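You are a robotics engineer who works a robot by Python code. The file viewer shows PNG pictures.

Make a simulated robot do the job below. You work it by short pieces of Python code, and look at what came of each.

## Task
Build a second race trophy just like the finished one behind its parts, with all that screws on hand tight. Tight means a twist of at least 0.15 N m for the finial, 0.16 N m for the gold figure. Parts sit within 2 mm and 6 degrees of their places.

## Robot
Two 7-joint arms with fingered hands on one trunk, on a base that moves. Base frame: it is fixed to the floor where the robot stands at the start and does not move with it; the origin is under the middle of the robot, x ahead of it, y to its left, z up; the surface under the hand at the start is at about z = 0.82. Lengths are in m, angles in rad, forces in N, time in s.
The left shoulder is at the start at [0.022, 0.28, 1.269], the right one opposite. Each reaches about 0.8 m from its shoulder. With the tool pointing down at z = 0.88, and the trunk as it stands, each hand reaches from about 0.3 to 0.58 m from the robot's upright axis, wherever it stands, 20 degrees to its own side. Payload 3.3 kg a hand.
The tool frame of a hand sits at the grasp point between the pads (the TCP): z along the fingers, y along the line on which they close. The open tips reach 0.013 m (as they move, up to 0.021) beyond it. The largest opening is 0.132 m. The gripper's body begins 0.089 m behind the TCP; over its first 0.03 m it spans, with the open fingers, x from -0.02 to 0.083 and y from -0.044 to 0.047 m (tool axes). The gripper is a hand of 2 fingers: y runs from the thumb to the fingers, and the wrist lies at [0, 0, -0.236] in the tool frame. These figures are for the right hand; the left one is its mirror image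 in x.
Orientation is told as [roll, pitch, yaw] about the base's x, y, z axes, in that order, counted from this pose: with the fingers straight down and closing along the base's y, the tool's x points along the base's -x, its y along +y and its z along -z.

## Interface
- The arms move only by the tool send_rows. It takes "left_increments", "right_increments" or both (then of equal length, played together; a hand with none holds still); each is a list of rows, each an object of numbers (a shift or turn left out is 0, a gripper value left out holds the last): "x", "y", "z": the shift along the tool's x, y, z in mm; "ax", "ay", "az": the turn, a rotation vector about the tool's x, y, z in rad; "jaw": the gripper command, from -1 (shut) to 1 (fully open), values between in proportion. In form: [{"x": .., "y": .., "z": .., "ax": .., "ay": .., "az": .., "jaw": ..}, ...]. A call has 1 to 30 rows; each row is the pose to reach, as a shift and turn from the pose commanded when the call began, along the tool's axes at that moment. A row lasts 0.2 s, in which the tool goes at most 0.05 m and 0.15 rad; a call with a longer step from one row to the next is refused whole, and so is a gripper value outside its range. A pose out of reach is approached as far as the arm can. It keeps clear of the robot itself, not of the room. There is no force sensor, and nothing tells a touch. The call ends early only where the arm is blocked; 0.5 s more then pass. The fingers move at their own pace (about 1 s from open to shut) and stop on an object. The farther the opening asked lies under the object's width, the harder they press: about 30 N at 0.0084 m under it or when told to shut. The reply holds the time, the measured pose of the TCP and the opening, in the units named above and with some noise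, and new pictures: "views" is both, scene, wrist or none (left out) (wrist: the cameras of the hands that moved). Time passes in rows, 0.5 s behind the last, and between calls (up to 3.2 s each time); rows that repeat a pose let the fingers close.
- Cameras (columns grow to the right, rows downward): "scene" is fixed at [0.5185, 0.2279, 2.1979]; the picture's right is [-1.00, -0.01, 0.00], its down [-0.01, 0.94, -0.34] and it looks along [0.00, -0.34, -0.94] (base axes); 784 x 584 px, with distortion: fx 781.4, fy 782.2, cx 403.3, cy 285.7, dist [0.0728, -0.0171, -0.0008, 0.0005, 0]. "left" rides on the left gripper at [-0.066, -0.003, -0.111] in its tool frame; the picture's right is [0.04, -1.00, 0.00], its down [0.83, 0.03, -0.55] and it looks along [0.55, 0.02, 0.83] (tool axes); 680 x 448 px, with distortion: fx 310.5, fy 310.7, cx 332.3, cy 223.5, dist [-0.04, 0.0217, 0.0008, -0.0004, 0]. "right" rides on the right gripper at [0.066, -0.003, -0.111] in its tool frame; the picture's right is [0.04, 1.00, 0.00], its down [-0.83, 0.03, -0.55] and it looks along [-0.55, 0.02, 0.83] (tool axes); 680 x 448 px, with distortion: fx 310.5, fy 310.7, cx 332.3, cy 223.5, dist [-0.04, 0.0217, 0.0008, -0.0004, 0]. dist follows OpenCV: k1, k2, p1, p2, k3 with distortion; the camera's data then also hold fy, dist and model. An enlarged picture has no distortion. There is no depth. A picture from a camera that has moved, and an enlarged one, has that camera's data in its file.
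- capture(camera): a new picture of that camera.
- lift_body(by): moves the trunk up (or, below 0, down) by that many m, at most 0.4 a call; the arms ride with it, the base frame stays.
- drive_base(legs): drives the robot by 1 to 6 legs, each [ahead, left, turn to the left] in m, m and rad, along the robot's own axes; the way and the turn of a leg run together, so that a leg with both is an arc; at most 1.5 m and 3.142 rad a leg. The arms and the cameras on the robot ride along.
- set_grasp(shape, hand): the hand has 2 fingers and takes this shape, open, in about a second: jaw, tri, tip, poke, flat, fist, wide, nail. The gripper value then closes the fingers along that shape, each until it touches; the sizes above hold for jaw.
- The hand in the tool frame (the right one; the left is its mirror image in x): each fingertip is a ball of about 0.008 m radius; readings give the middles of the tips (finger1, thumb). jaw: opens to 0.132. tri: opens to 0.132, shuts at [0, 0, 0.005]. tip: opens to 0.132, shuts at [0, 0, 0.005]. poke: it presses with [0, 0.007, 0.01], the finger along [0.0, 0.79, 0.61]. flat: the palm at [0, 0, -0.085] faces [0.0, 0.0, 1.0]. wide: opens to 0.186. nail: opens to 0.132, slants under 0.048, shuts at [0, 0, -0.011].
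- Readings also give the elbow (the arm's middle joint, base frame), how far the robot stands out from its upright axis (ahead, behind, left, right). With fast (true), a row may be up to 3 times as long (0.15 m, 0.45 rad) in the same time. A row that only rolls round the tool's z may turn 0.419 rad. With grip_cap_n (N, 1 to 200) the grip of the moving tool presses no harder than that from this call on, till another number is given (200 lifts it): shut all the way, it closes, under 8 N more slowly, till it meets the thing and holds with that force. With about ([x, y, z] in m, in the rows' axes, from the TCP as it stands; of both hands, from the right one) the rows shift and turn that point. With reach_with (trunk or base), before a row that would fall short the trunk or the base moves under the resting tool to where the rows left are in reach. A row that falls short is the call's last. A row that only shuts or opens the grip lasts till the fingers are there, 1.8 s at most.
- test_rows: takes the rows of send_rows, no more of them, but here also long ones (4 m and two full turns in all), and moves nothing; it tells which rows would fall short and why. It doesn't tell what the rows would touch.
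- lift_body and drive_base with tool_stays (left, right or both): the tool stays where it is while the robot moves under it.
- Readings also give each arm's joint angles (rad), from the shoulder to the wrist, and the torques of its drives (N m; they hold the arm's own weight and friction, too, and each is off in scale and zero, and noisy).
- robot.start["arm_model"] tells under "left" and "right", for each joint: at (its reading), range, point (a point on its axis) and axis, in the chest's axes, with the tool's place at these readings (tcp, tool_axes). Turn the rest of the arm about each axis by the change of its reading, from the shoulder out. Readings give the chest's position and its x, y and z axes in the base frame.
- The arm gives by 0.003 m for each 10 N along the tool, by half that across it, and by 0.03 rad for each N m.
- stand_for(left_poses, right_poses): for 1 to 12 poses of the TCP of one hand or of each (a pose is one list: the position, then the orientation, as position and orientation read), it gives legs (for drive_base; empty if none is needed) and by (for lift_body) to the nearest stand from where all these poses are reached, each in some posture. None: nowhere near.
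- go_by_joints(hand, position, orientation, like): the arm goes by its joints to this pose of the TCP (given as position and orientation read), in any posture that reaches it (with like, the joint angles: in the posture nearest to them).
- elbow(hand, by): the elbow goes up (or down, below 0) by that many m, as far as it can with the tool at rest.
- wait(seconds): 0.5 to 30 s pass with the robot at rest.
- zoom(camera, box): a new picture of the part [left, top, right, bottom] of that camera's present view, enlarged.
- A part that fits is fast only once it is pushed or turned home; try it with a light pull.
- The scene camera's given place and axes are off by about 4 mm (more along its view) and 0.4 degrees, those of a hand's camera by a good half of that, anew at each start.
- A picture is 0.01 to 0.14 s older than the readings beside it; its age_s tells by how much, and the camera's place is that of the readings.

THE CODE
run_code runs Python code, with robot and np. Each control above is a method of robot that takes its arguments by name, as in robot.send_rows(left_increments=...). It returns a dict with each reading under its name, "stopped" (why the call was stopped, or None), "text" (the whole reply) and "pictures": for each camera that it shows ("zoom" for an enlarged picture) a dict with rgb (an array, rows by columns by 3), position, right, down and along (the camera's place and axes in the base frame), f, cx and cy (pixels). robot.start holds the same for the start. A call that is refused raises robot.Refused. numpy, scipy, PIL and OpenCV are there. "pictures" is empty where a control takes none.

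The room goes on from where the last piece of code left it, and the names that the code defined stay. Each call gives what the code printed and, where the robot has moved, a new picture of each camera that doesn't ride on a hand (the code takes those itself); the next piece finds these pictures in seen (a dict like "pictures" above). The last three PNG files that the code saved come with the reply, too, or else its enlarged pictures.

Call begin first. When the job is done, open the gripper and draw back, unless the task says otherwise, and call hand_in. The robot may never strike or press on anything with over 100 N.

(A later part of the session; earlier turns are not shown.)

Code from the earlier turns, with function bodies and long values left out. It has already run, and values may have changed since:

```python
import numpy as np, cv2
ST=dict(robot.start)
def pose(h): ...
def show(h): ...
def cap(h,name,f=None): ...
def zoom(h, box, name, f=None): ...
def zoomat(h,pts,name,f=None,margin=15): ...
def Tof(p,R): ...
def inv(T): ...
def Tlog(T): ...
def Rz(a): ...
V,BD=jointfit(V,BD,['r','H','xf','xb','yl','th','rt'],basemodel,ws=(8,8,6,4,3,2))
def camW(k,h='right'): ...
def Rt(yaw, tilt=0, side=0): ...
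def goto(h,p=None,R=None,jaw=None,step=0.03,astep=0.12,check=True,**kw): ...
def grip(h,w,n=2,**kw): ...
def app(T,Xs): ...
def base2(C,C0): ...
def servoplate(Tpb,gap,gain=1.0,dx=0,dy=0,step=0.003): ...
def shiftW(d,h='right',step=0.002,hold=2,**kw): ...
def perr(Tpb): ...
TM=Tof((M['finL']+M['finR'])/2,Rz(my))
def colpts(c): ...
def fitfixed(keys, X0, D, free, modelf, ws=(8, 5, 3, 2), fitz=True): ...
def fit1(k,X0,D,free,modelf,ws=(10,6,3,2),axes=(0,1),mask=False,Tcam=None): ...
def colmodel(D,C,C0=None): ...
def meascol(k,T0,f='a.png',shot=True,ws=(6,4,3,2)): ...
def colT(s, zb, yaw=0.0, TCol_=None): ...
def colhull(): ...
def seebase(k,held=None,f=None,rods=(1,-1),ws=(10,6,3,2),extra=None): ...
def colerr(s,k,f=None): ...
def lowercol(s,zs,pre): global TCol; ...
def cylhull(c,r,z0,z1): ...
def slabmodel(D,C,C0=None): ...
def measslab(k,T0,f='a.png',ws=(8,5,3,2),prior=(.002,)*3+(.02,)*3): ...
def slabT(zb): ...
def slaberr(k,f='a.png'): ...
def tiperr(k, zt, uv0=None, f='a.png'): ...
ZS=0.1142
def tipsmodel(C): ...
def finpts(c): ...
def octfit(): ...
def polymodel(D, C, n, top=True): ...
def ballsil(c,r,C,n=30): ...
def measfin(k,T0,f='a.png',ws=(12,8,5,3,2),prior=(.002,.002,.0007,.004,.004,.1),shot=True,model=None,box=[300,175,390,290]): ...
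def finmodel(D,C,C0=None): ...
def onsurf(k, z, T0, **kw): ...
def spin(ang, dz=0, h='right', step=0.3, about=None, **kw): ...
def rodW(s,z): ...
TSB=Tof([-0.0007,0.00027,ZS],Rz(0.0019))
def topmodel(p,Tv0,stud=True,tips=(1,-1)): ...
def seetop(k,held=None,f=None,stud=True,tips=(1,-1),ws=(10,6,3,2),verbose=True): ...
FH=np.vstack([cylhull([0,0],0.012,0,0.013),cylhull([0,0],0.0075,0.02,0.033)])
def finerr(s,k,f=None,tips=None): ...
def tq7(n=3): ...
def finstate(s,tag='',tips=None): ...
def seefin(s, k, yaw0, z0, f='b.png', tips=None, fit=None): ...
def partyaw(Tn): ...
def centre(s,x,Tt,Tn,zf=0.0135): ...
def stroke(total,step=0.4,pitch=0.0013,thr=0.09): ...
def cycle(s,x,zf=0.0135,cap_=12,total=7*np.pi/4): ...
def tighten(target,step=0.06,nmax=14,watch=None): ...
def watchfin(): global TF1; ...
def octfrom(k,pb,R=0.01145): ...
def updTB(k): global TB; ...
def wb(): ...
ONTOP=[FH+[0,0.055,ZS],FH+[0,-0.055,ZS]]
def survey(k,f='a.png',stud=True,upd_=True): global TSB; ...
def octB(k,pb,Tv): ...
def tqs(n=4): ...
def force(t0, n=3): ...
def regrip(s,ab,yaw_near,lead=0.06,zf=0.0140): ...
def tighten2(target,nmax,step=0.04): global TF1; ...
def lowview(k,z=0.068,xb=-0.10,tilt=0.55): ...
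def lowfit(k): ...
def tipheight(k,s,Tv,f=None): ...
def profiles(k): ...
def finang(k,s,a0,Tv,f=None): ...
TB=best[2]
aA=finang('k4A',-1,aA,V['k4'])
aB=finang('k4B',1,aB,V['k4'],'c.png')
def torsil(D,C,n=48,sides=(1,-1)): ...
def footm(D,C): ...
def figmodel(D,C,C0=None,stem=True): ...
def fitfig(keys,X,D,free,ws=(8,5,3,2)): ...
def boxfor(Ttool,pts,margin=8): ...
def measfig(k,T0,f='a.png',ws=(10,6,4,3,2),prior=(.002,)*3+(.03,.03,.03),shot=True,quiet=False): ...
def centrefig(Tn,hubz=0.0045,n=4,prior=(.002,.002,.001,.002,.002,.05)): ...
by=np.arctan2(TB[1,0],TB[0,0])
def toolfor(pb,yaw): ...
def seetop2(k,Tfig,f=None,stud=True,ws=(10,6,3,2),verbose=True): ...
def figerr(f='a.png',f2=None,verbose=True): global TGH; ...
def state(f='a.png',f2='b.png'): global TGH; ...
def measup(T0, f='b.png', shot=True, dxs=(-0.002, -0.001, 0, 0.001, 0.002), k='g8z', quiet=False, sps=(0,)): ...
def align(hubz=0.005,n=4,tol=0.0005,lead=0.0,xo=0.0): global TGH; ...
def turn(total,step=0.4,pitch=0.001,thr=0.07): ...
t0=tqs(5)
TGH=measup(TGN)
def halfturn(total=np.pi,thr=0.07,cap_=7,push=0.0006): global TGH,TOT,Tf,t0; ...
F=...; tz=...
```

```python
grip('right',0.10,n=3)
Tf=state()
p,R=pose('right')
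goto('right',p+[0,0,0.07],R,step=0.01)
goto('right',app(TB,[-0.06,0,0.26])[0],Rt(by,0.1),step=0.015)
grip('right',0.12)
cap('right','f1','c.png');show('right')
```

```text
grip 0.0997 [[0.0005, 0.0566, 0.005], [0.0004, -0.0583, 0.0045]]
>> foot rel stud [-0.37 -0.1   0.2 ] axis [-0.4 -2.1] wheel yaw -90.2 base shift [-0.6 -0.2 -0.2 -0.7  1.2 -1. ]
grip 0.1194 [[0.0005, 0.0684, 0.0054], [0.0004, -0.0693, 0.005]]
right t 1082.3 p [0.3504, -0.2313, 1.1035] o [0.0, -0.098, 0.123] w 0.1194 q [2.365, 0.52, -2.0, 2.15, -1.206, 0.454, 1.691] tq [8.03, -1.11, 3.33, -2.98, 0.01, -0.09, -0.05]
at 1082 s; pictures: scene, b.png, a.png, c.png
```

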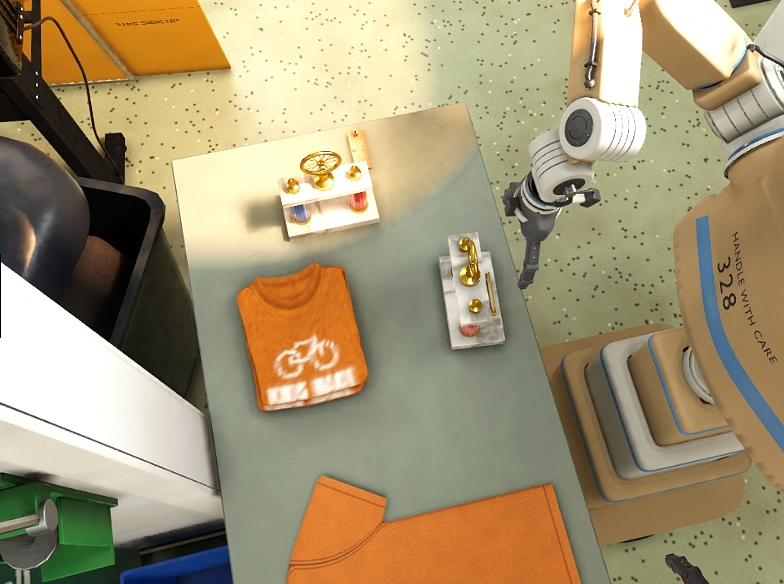

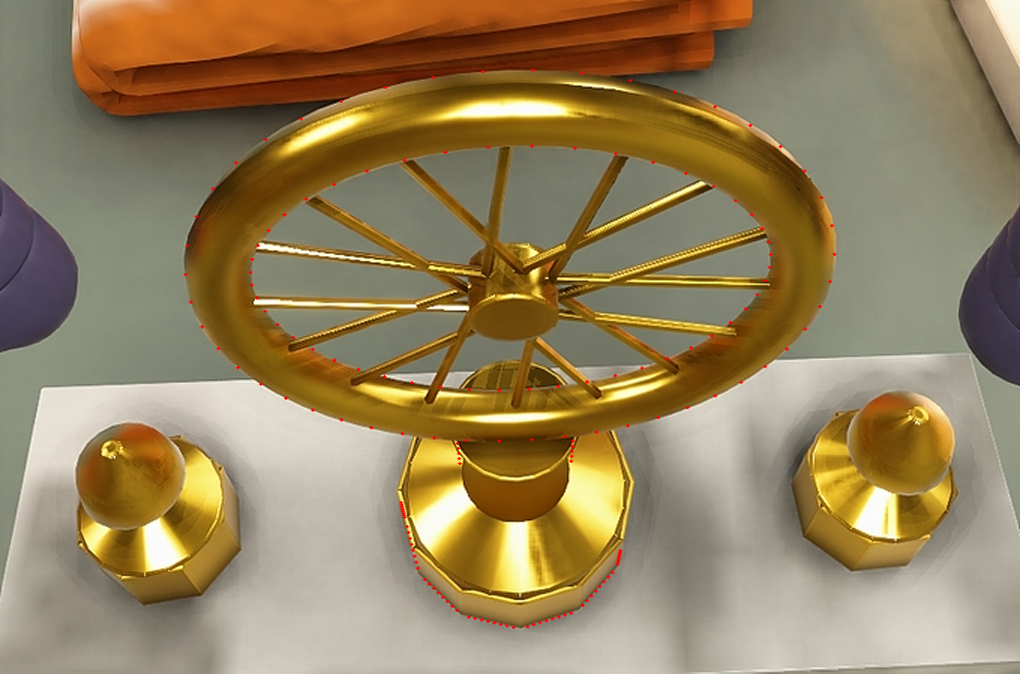

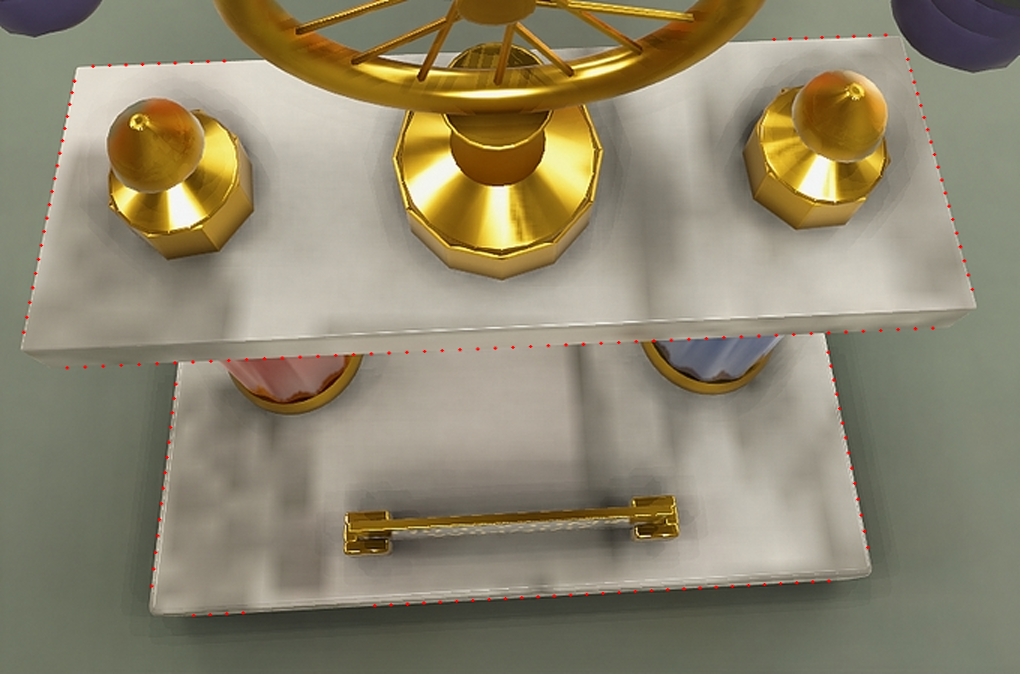

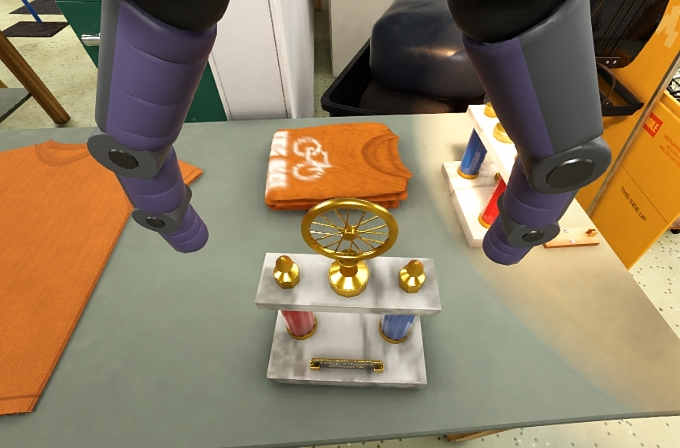

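```python
ONTOP=ONTOP[:2]+[cylhull([TSB[0,3],TSB[1,3]],.019,ZS,ZS+.035),np.array([[dx,.036*np.cos(a_),ZS+.0695+.036*np.sin(a_)] for a_ in np.arange(16)*np.pi/8 for dx in(-.004,.006)])]
survey('f2z','a.png',stud=False)
print(np.degrees([aA,aB]))
aB2=finang('f3z',1,aB,V['f2z'],'b.png');aA2=finang('f4z',-1,aA,V['f2z'],'c.png')
```

```text
fit n [141] inl 133 med 0.10 px
base [-0.2  0.5 -0.3 -2.8 -0.2 -1.3]
fit n [92] inl 92 med 0.08 px
slab [  1.     0.12 114.19   0.01   0.01  -4.54]
TB [ 0.4081 -0.2263  0.8429] 0.12629869054824291
[-19.2893 -15.677 ]
finial 1 [  0.12  54.61 114.5 ] angle -16.0 score 29
finial -1 [ -0.05 -55.25 114.5 ] angle -19.3 score 39
at 1082 s; pictures: a.png, b.png, c.png
```

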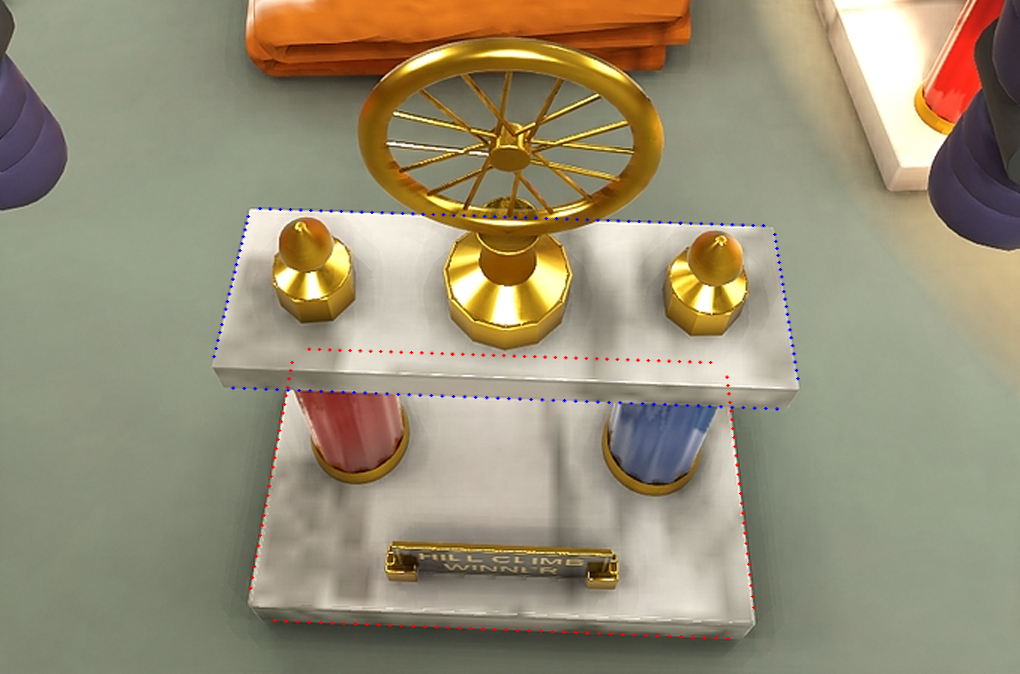

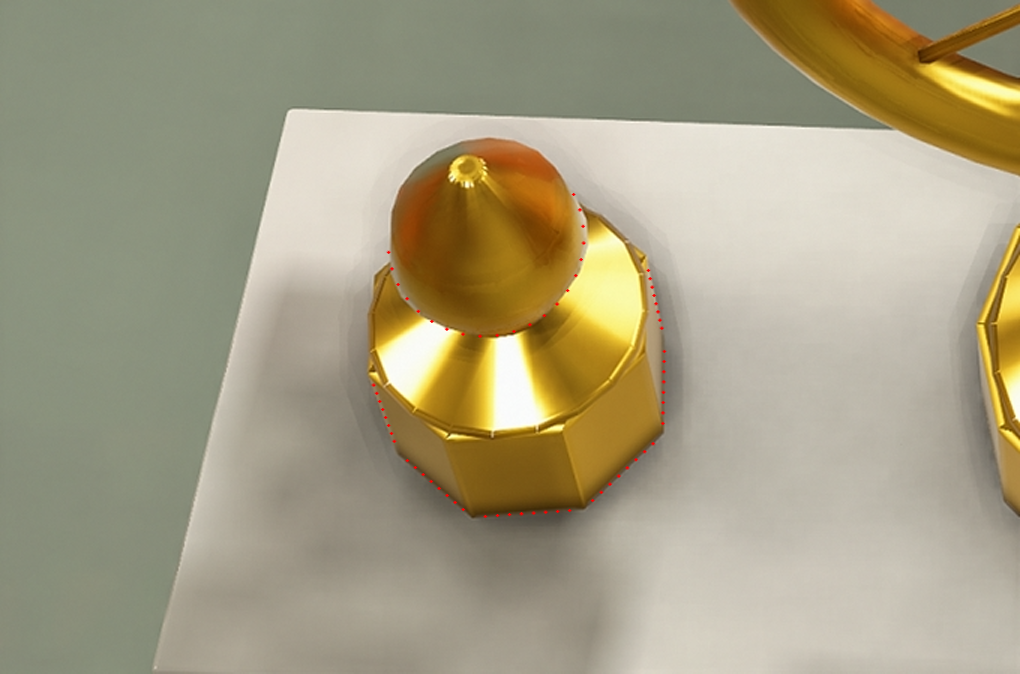

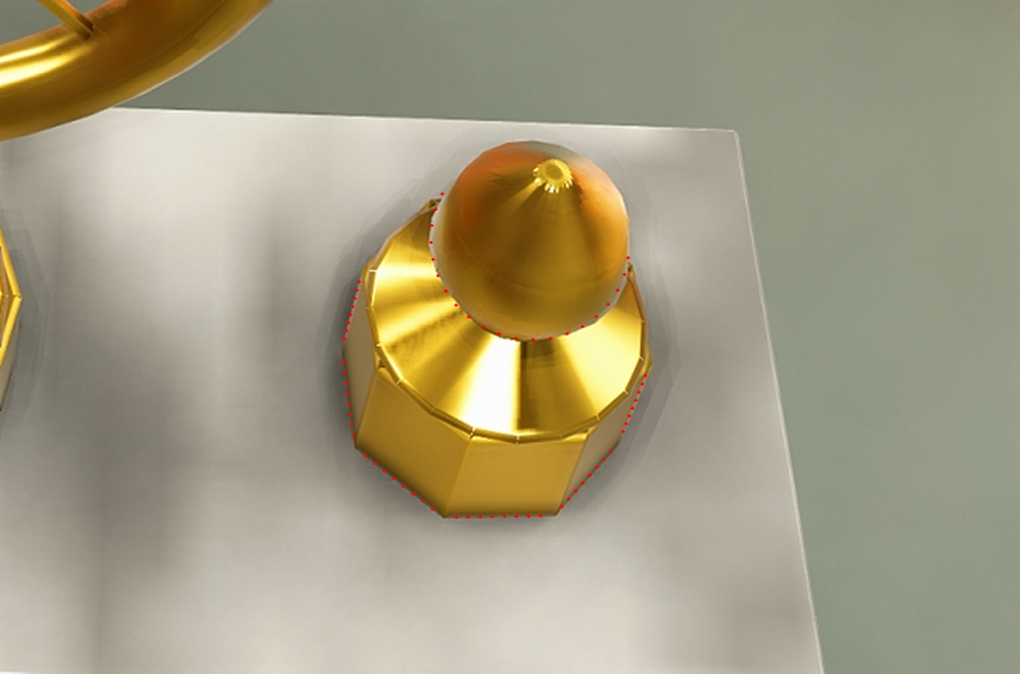

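```python
goto('right',np.array([0.40,-0.27,1.13]),Rt(by,0.1),step=0.02)
goto('right',np.array([0.49,-0.39,1.12]),Rt(-0.05,0.25),step=0.02)
cap('right','m1','a.png');print(TM)
for s,f in((1,'b.png'),(-1,'c.png')):
    zoomat('right',app(TM,FH+[0,s*.055,ZS]),'m1_%d'%s,f,margin=14)
show('right')
```

```text
[[-0.2199 -0.9755  0.      0.6593]
 [ 0.9755 -0.2199  0.     -0.4032]
 [ 0.      0.      1.      0.8429]
 [ 0.      0.      0.      1.    ]]
right t 1086.6 p [0.4887, -0.3904, 1.1201] o [0.0, -0.246, -0.05] w 0.1194 q [2.428, 0.803, -2.286, 1.723, -1.312, 0.319, 1.084] tq [7.99, -7.31, 3.57, -2.91, 0.22, -0.29, -0.07]
at 1087 s; pictures: scene, a.png, b.png, c.png
```

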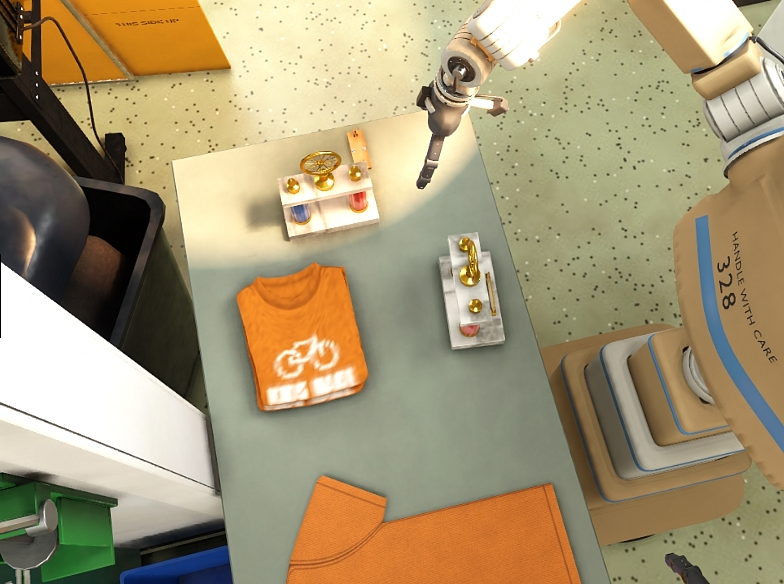

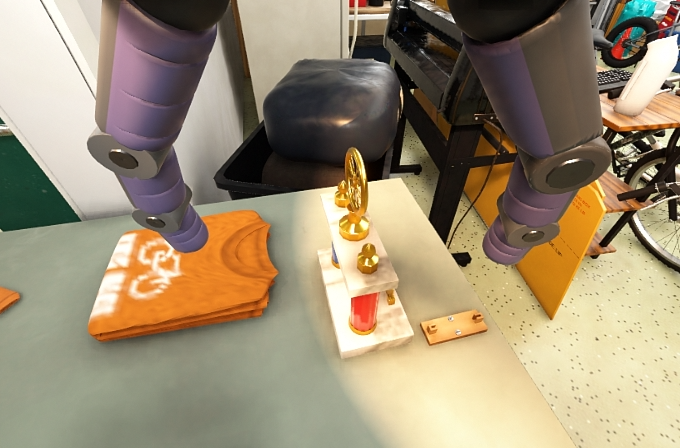

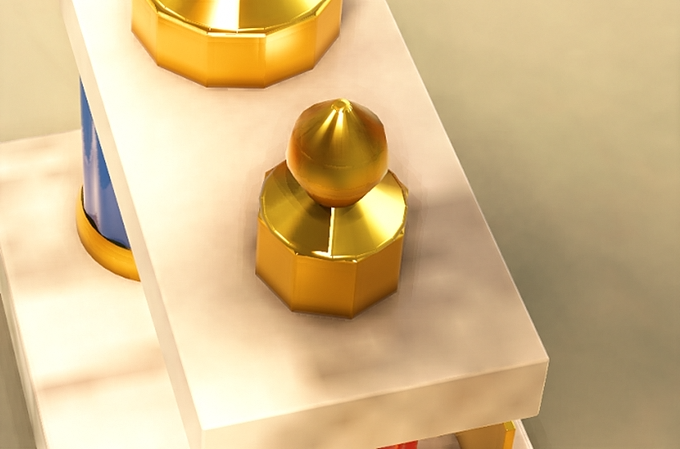

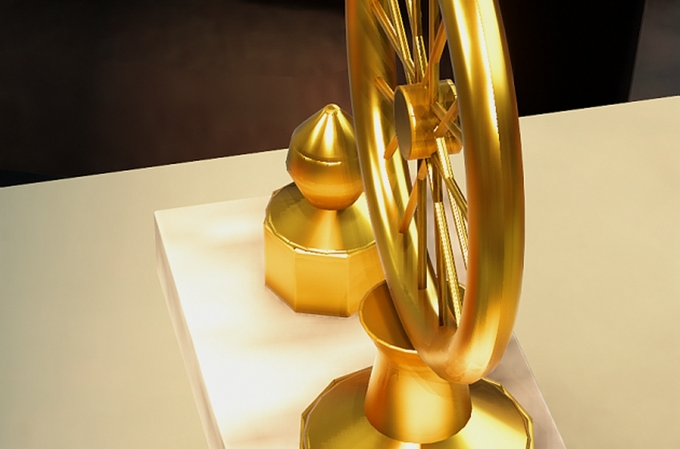

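```python
by=np.arctan2(TB[1,0],TB[0,0]);aA=aA2;aB=aB2
gyA=by+np.pi/2+aA+np.pi/8+0.05;print(gyA)
goto('right',rodW(-1,ZS+0.17),Rt(by),step=0.02)
goto('right',rodW(-1,ZS+0.17),Rt(gyA))
grip('right',0.036)
goto('right',rodW(-1,ZS+0.05),Rt(gyA),step=0.012)
cap('right','r1','a.png');show('right')
zoom('scene',[400,170,560,330],'sz','b.png')
```

```text
1.8027793028207173
grip 0.0368 [[0.0002, 0.0264, 0.0053], [0.0001, -0.0271, 0.0047]]
right t 1097.4 p [0.4147, -0.2817, 1.0065] o [0.003, -0.001, 1.802] w 0.0366 q [2.103, 0.585, -2.201, 1.843, -1.145, 0.328, -0.38] tq [9.99, -1.55, 3.58, -1.86, 0.02, -0.14, -0.01]
at 1097 s; pictures: scene, a.png, b.png
```

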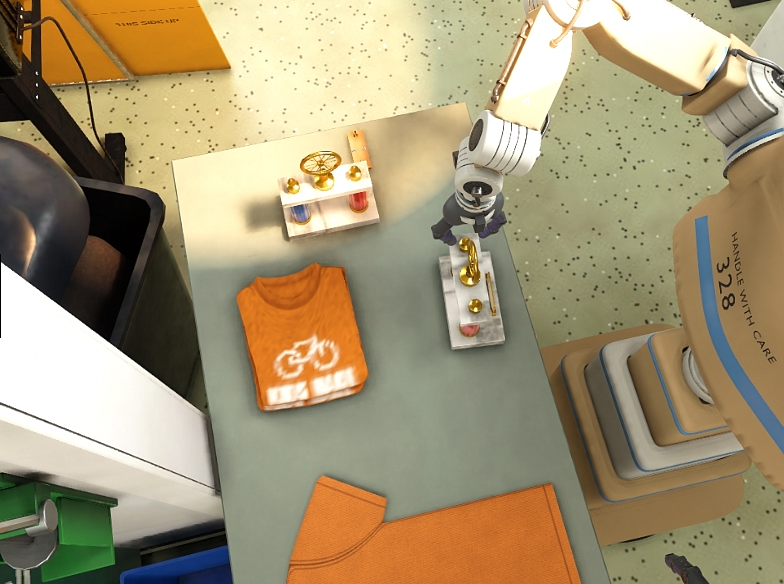

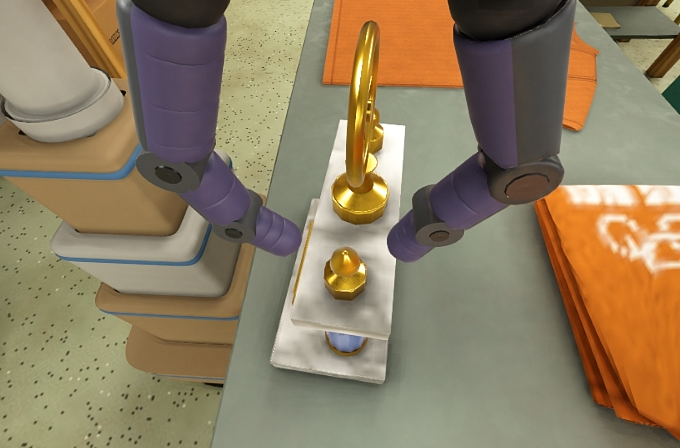

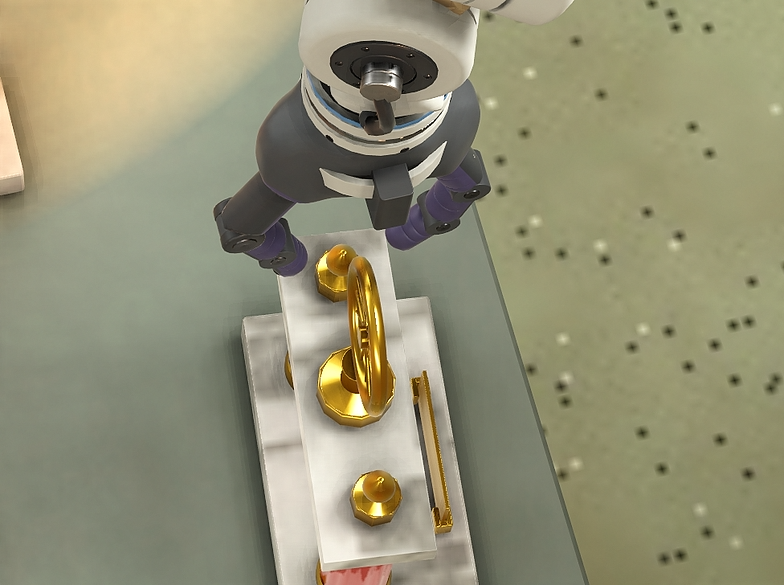

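```python
def finloc(s,ab,f='b.png'):
    Tt=seetop('n9z',None,'a.png',stud=False,tips=(),verbose=False);T0=inv(Tt)@Tof([0,s*.055,ZS+0.0003],Rz(ab))
    Tn=measfin('n10z',T0,f,prior=(.002,.002,.00002,.0002,.0002,.1),ws=(10,6,4,3,2));Tb_=Tt@Tn
    print('   finial in trophy',(Tb_[:3,3]*1000).round(2),'angle %.1f'%np.degrees(np.arctan2(Tb_[1,0],Tb_[0,0])),'base',(Tlog(inv(TB)@camW('n9z')@inv(V['n9z']))*1000).round(1))
    return Tn,Tb_
def onfin(s,ab,zf=0.0150):
    for i in range(5):
        Tn,Tb_=finloc(s,ab);d=Tn[:3,3]-[0,0,zf]
        if np.hypot(*d[:2])<0.0005 and abs(d[2])<0.0006 or i==4: break
        shiftW(pose('right')[1]@d*0.75)
    return Tn
goto('right',rodW(-1,ZS+0.018),Rt(gyA),step=0.006)
Tn=onfin(-1,aA)
cap('right','r2','c.png');show('right')
```

```text
fit n [38] inl 26 med 0.41 px
part in tool [ 1.78 -0.26 18.33] axis [-2.1 -3.3] spin deg -66.0
   finial in trophy [ -0.01 -55.45 114.5 ] angle -17.5 base [ 0.2 -1.1 -0.5 -3.1 -1.8  1.4]
fit n [44] inl 36 med 0.30 px
part in tool [ 0.55  0.69 14.24] axis [-2.7 -2.4] spin deg -66.3
   finial in trophy [  0.11 -55.58 114.5 ] angle -17.2 base [ 0.3 -2.4  0.8 -3.6 -2.8 -0.9]
fit n [17] inl 12 med 0.21 px
part in tool [-2.58  1.14 14.17] axis [-17.2  -4. ] spin deg -73.3
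   finial in trophy [ -0.69 -54.34 114.5 ] angle -10.1 base [  0.4  -2.2   0.2 -18.2  -2.9  -2.5]
fit n [40] inl 32 med 0.41 px
part in tool [ 1.92 -0.3  15.98] axis [-3.4 -4.3] spin deg -64.0
   finial in trophy [ -0.07 -55.39 114.5 ] angle -19.5 base [-0.6 -1.6 -0.1 -4.5 -1.2 -0.1]
fit n [44] inl 32 med 0.56 px
part in tool [ 0.5  -0.65 15.61] axis [-3.4 -4.2] spin deg -65.4
   finial in trophy [  0.06 -55.41 114.5 ] angle -18.1 base [-0.1 -0.7 -0.5 -4.1 -1.6  0.7]
right t 1102.1 p [0.4137, -0.2813, 0.9731] o [-0.005, 0.001, 1.811] w 0.0366 q [2.019, 0.585, -2.215, 1.84, -1.1, 0.241, -0.384] tq [9.88, -1.88, 3.55, -1.61, 0.02, 0.0, -0.03]
at 1102 s; pictures: scene, a.png, b.png, c.png
```

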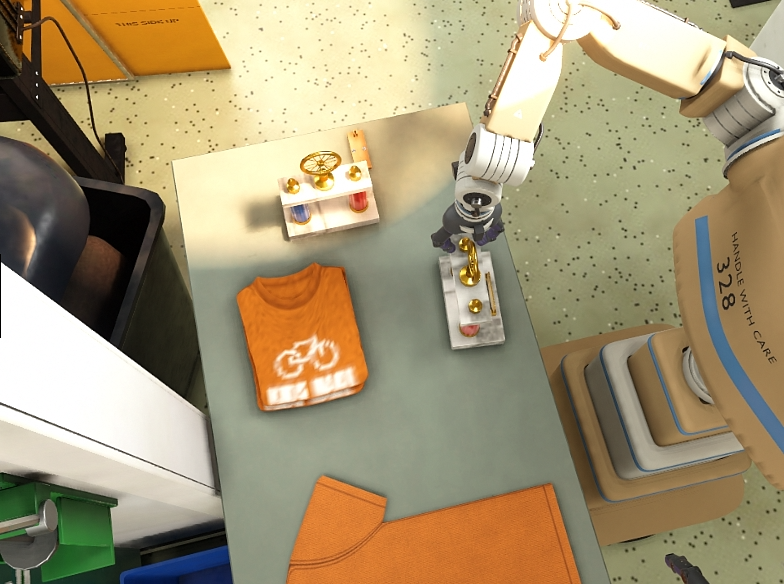

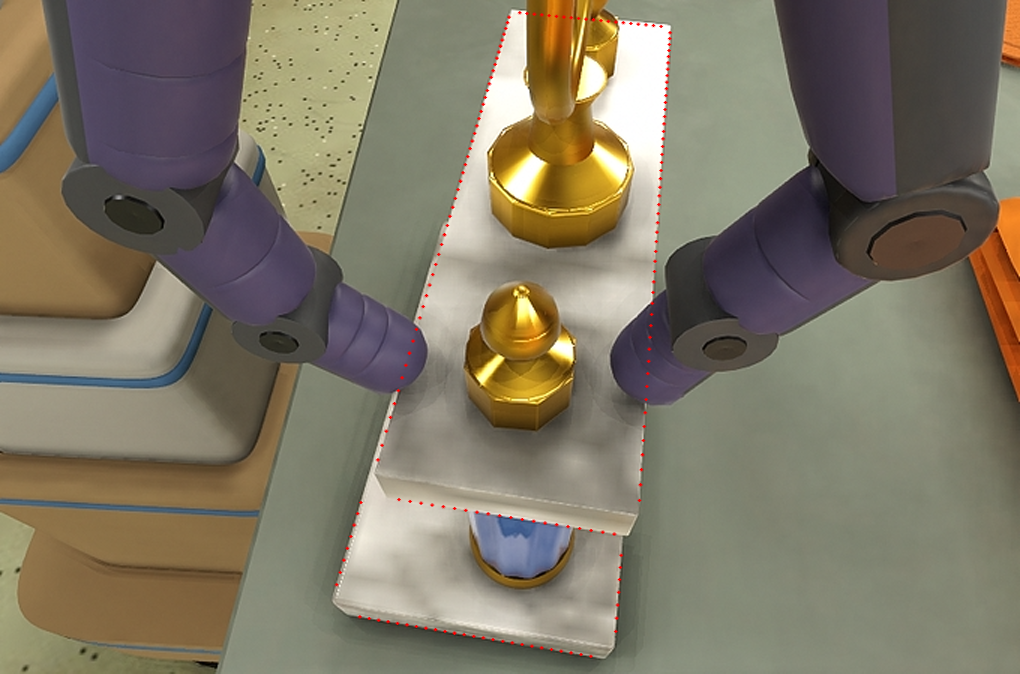

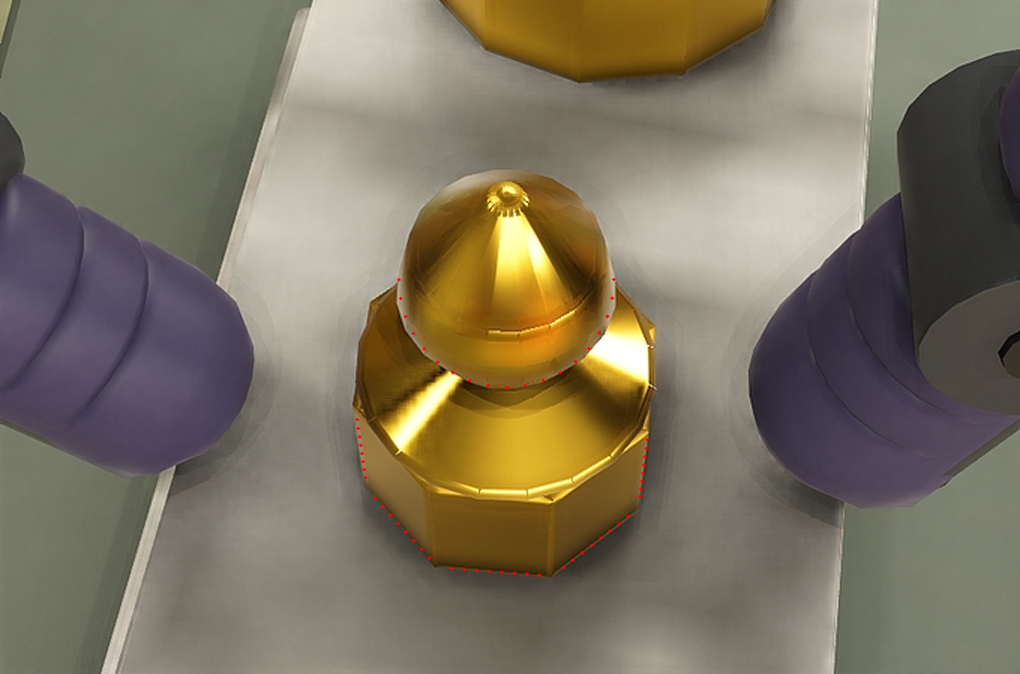

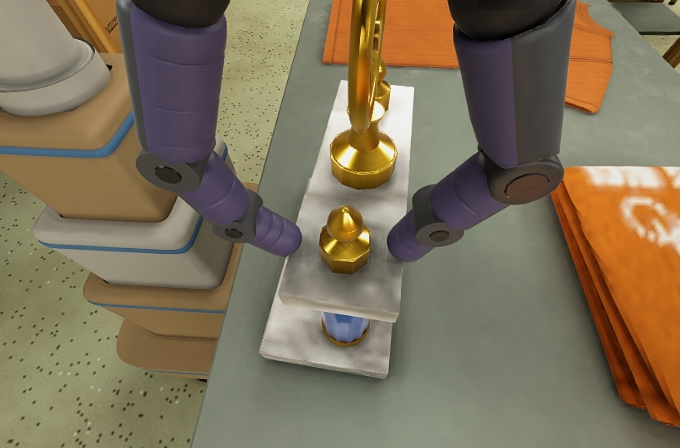

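```python
shiftW(pose('right')[1]@np.array([0.0003,-0.0003,0.0006]))
t0=tqs(6)
grip('right',0.027);grip('right',0.0,n=3,grip_cap_n=15)
F,tz=force(t0,4);print('F',F.round(1),'tz %.3f'%tz)
def twisttest(s,ab,target,nmax,step=0.03):
    for i in range(nmax):
        spin(step,0,step=0.015);F,tz=force(t0,4)
        Tn,Tb_=finloc(s,ab);ab=np.arctan2(Tb_[1,0],Tb_[0,0])
        print('>>',i,'F',F.round(1),'twist %.3f'%tz,'hand yaw',ST['right_orientation'][2],'w',ST['right_gripper_width'],'q7',ST['right_joint angles'][6])
        if tz>target or np.hypot(*Tn[:2,3])>0.002 or ST['right_gripper_width']<0.0135: break
    return ab
ab=twisttest(-1,aA,0.27,6) if ST['right_gripper_width']>0.0135 else aA
```

```text
grip 0.0255 [[-0.0007, 0.0208, 0.0037], [0.0, -0.0217, 0.005]]
grip 0.0096 [[-0.0002, 0.013, 0.005], [0.0003, -0.0132, 0.0043]]
F [-3.9 -0.3  0.1] tz 0.003
at 1109 s; pictures: scene
```

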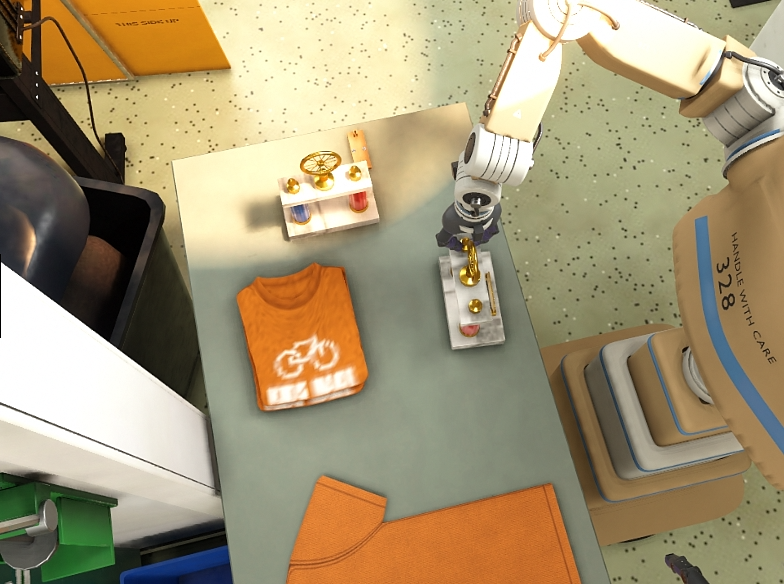

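```python
zoom('right',[290,175,400,290],'r3','a.png')
grip('right',0.028,n=3)
Tn,Tb_=finloc(-1,aA)
d=Tn[:3,3]-[0,0,0.015];print(d)
if np.abs(d).max()>0.0005:
    shiftW(pose('right')[1]@d*0.7);Tn,Tb_=finloc(-1,aA)
t0=tqs(6)
grip('right',0.0,n=3,grip_cap_n=7);F,tz=force(t0,4);print('F',F.round(1),'tz %.3f'%tz)
zoom('right',[290,175,400,290],'r3','c.png')
```

```text
grip 0.0286 [[-0.0001, 0.0221, 0.0053], [-0.0001, -0.0225, 0.0049]]
fit n [41] inl 34 med 0.46 px
part in tool [-0.18 -0.46 14.58] axis [-2.7 -7.6] spin deg -66.3
   finial in trophy [ -0.47 -55.42 114.5 ] angle -17.5 base [-0.6 -1.6 -0.5 -4.1  2.7  4.9]
[-0.0002 -0.0005 -0.0004]
grip 0.011 [[-0.0005, 0.0126, 0.0057], [0.0006, -0.0137, 0.0047]]
F [-3.2 -0.  -0.2] tz 0.017
at 1116 s; pictures: scene, a.png, b.png, c.png
```

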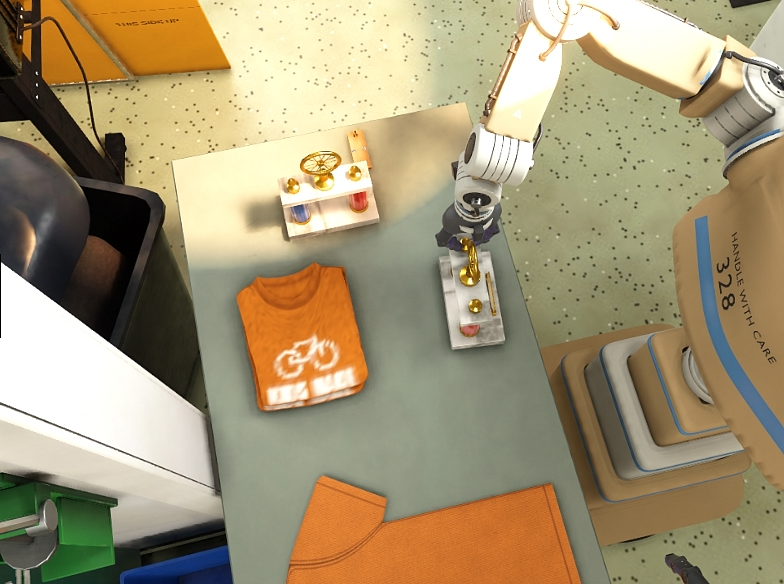

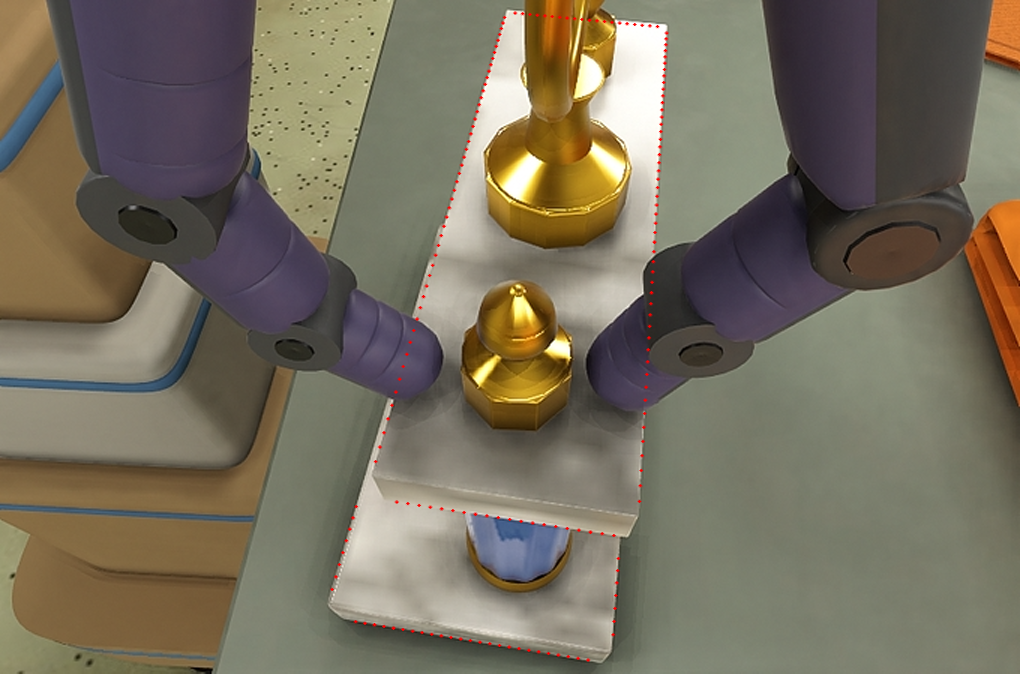

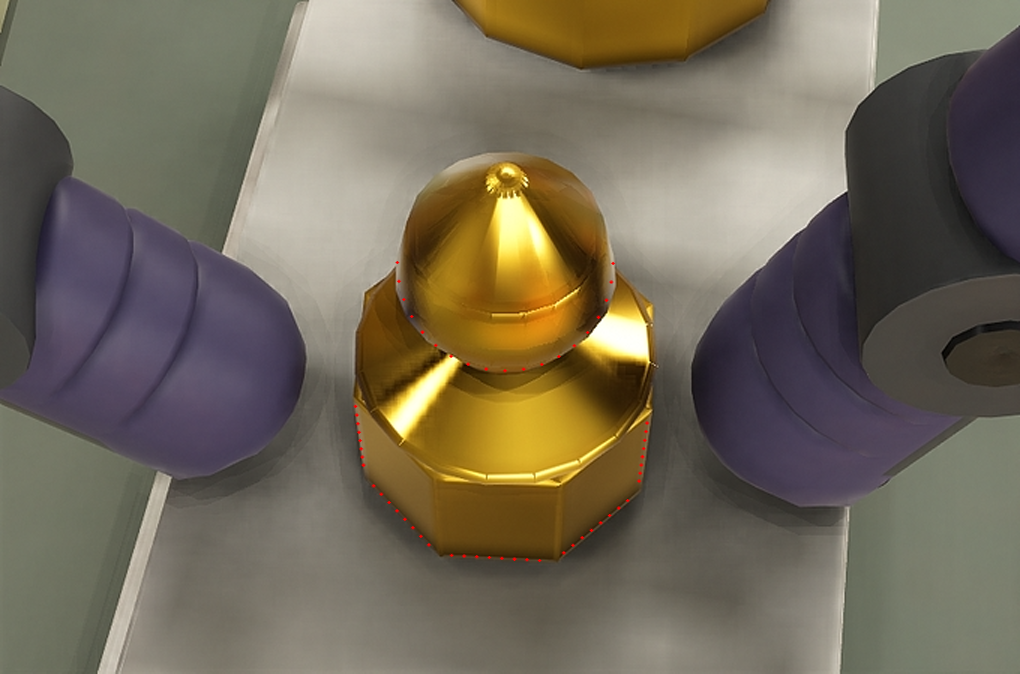

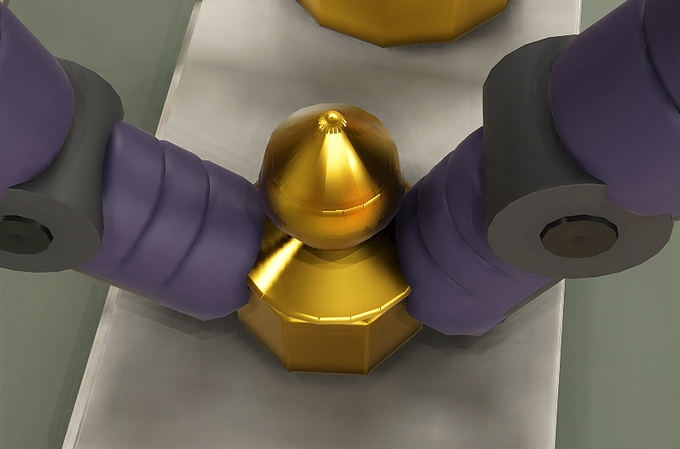

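```python
grip('right',0.028,n=3)
def onfin(s,ab,zf=0.0138,n=8,tol=0.00035):
    for i in range(n):
        Tn,Tb_=finloc(s,ab);d=Tn[:3,3]-[0,0,zf]
        if np.hypot(*d[:2])<tol and abs(d[2])<0.0005 or i==n-1: break
        shiftW(pose('right')[1]@d*0.6)
    return Tn
Tn=onfin(-1,aA)
t0=tqs(6)
grip('right',0.0,n=3,grip_cap_n=12);F,tz=force(t0,4);print('F',F.round(1),'tz %.3f'%tz)
zoom('right',[290,175,400,290],'r3','c.png')
```

```text
grip 0.0268 [[0.0004, 0.0215, 0.0053], [0.0009, -0.0234, 0.0048]]
fit n [31] inl 23 med 0.46 px
part in tool [-0.22 -0.82 14.97] axis [-2.5 -6.6] spin deg -66.4
   finial in trophy [ -0.21 -55.43 114.5 ] angle -17.4 base [-0.9 -1.5 -0.2 -5.3  2.7  7.9]
fit n [44] inl 33 med 0.44 px
part in tool [ 0.05  0.6  14.88] axis [-2.7 -6. ] spin deg -68.3
   finial in trophy [ -0.26 -55.46 114.5 ] angle -15.5 base [-2.  -2.  -0.8 -5.5  1.   6.7]
fit n [39] inl 29 med 0.45 px
part in tool [-0.33  0.17 14.6 ] axis [-3.2 -5.6] spin deg -68.0
   finial in trophy [ -0.27 -55.39 114.5 ] angle -15.8 base [-1.9 -2.1 -0.8 -5.8  0.7  6.7]
fit n [37] inl 31 med 0.46 px
part in tool [-0.53 -0.04 14.62] axis [-2.5 -6. ] spin deg -65.7
   finial in trophy [ -0.14 -55.33 114.5 ] angle -18.2 base [-1.  -1.9 -0.8 -5.3  1.2  7.5]
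fit n [39] inl 29 med 0.27 px
part in tool [ 0.29  0.39 14.39] axis [-1.8 -6.4] spin deg -67.5
   finial in trophy [ -0.33 -55.44 114.5 ] angle -16.3 base [-2.  -1.3 -1.1 -4.6  1.5  7. ]
fit n [35] inl 32 med 0.35 px
part in tool [ 0.35  0.1  14.34] axis [-2.7 -6.2] spin deg -66.0
   finial in trophy [ -0.12 -55.39 114.5 ] angle -17.8 base [-1.9 -1.4 -1.1 -5.5  1.2  6.9]
fit n [40] inl 29 med 0.40 px
part in tool [ 0.22  0.04 14.31] axis [-2.5 -6.3] spin deg -67.8
   finial in trophy [ -0.25 -55.44 114.5 ] angle -16.0 base [-1.1 -0.8 -1.6 -5.3  1.8  6.9]
fit n [38] inl 31 med 0.33 px
part in tool [ 0.11 -0.08 14.26] axis [-2.9 -7.4] spin deg -66.0
   finial in trophy [ -0.13 -55.39 114.5 ] angle -17.8 base [-1.  -0.8 -1.7 -5.6  1.3  6.8]
grip 0.008 [[0.0002, 0.0148, 0.0066], [-0.0003, -0.0129, 0.0065]]
F [-5.5 -0.1  2.8] tz 0.089
at 1128 s; pictures: scene, a.png, b.png, c.png
```

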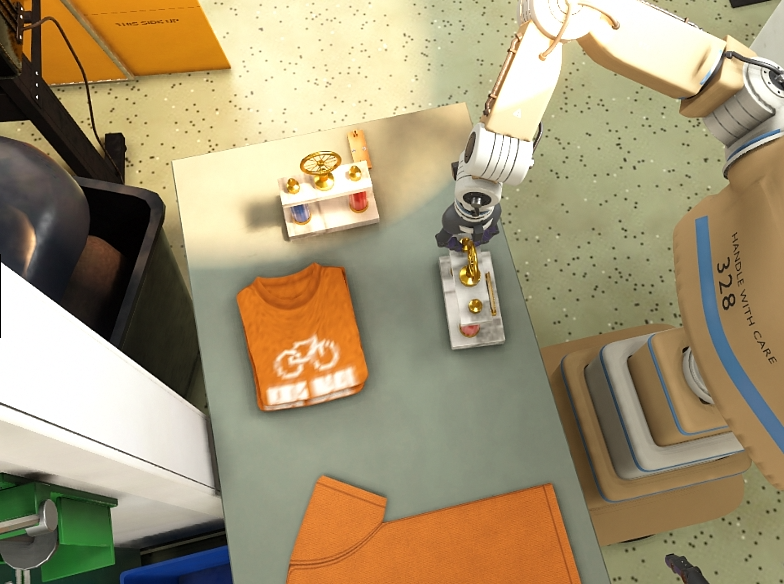

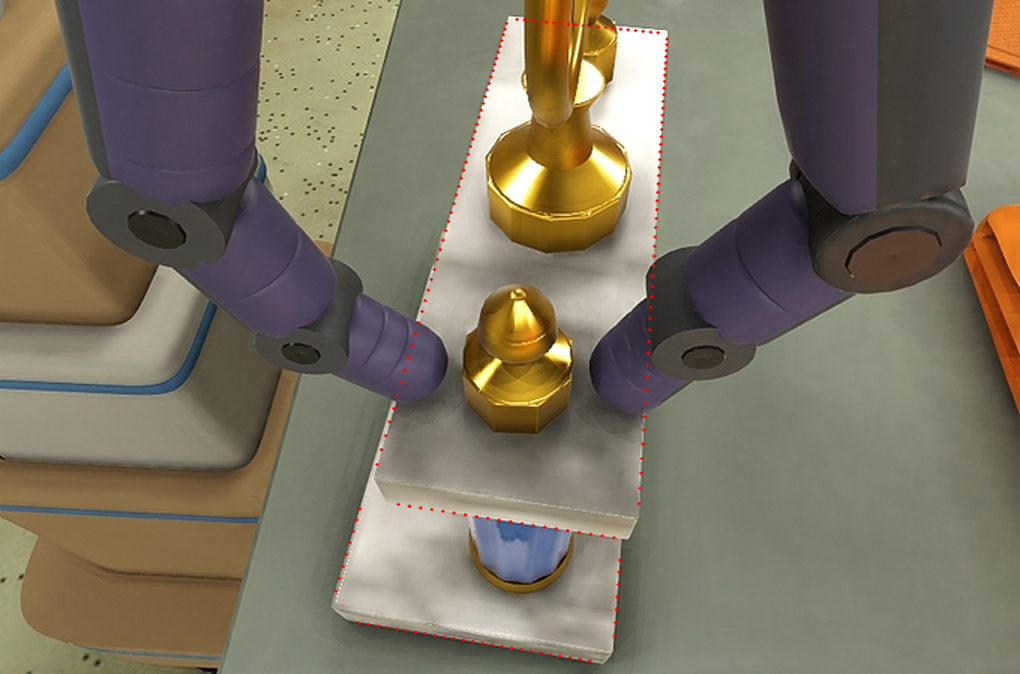

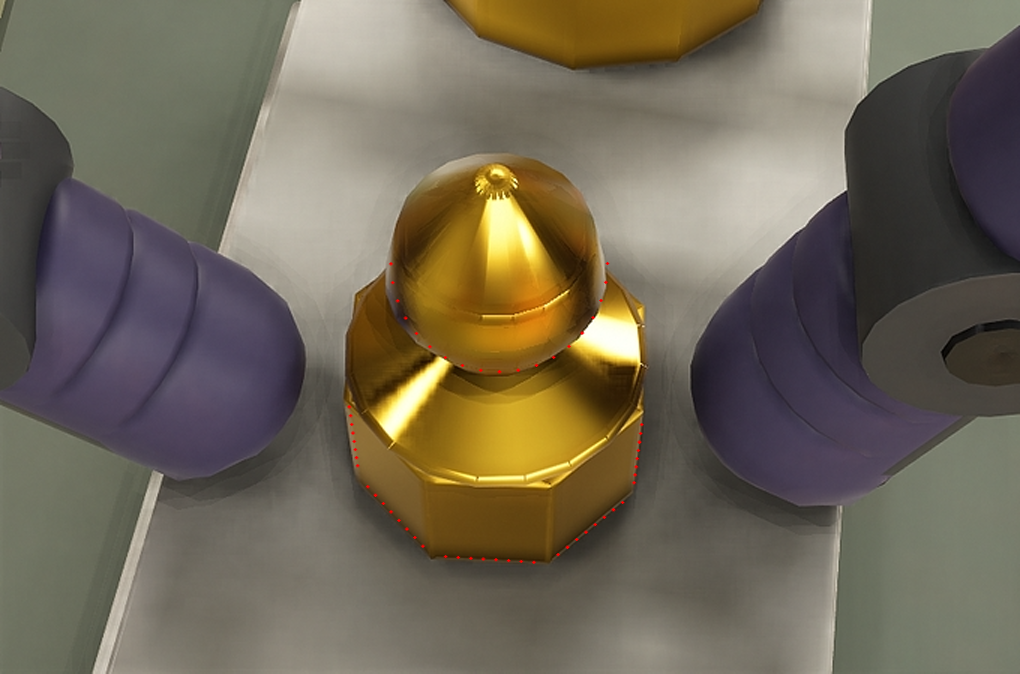

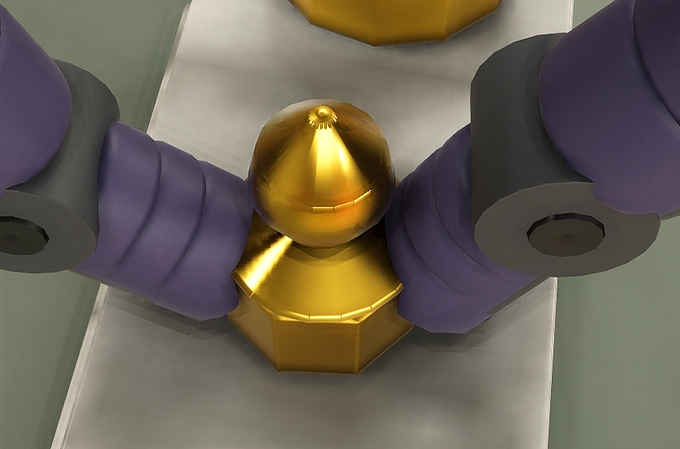

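```python
grip('right',0.030,n=3)
shiftW(np.array([0,0,0.004]))
Tn=onfin(-1,aA,zf=0.0165,n=6,tol=0.0004)
t0=tqs(6)
grip('right',0.025,n=2)
grip('right',0.0,n=3,grip_cap_n=7);F,tz=force(t0,4);print('F',F.round(1),'tz %.3f'%tz)
zoom('right',[290,175,400,290],'r3','c.png')
```

```text
grip 0.03 [[-0.0006, 0.0214, 0.0041], [-0.0007, -0.0225, 0.0035]]
fit n [46] inl 35 med 0.43 px
part in tool [-0.48 -0.55 15.12] axis [-6.5 -6.3] spin deg -67.2
   finial in trophy [ -0.47 -55.4  114.5 ] angle -17.0 base [-1.  -1.3 -0.3 -4.5  2.5  7. ]
fit n [41] inl 33 med 0.38 px
part in tool [ 0.14 -0.34 16.06] axis [-6.3 -6.9] spin deg -67.1
   finial in trophy [ -0.45 -55.4  114.5 ] angle -17.1 base [-1.6 -0.5 -0.6 -4.3  3.9  6.9]
grip 0.0257 [[0.0002, 0.021, 0.0047], [0.0004, -0.0209, 0.0057]]
grip 0.017 [[-0.0002, 0.0159, 0.0044], [-0.0005, -0.0166, 0.0057]]
F [ 0.7 -0.8  1.2] tz 0.007
at 1137 s; pictures: scene, a.png, b.png, c.png
```

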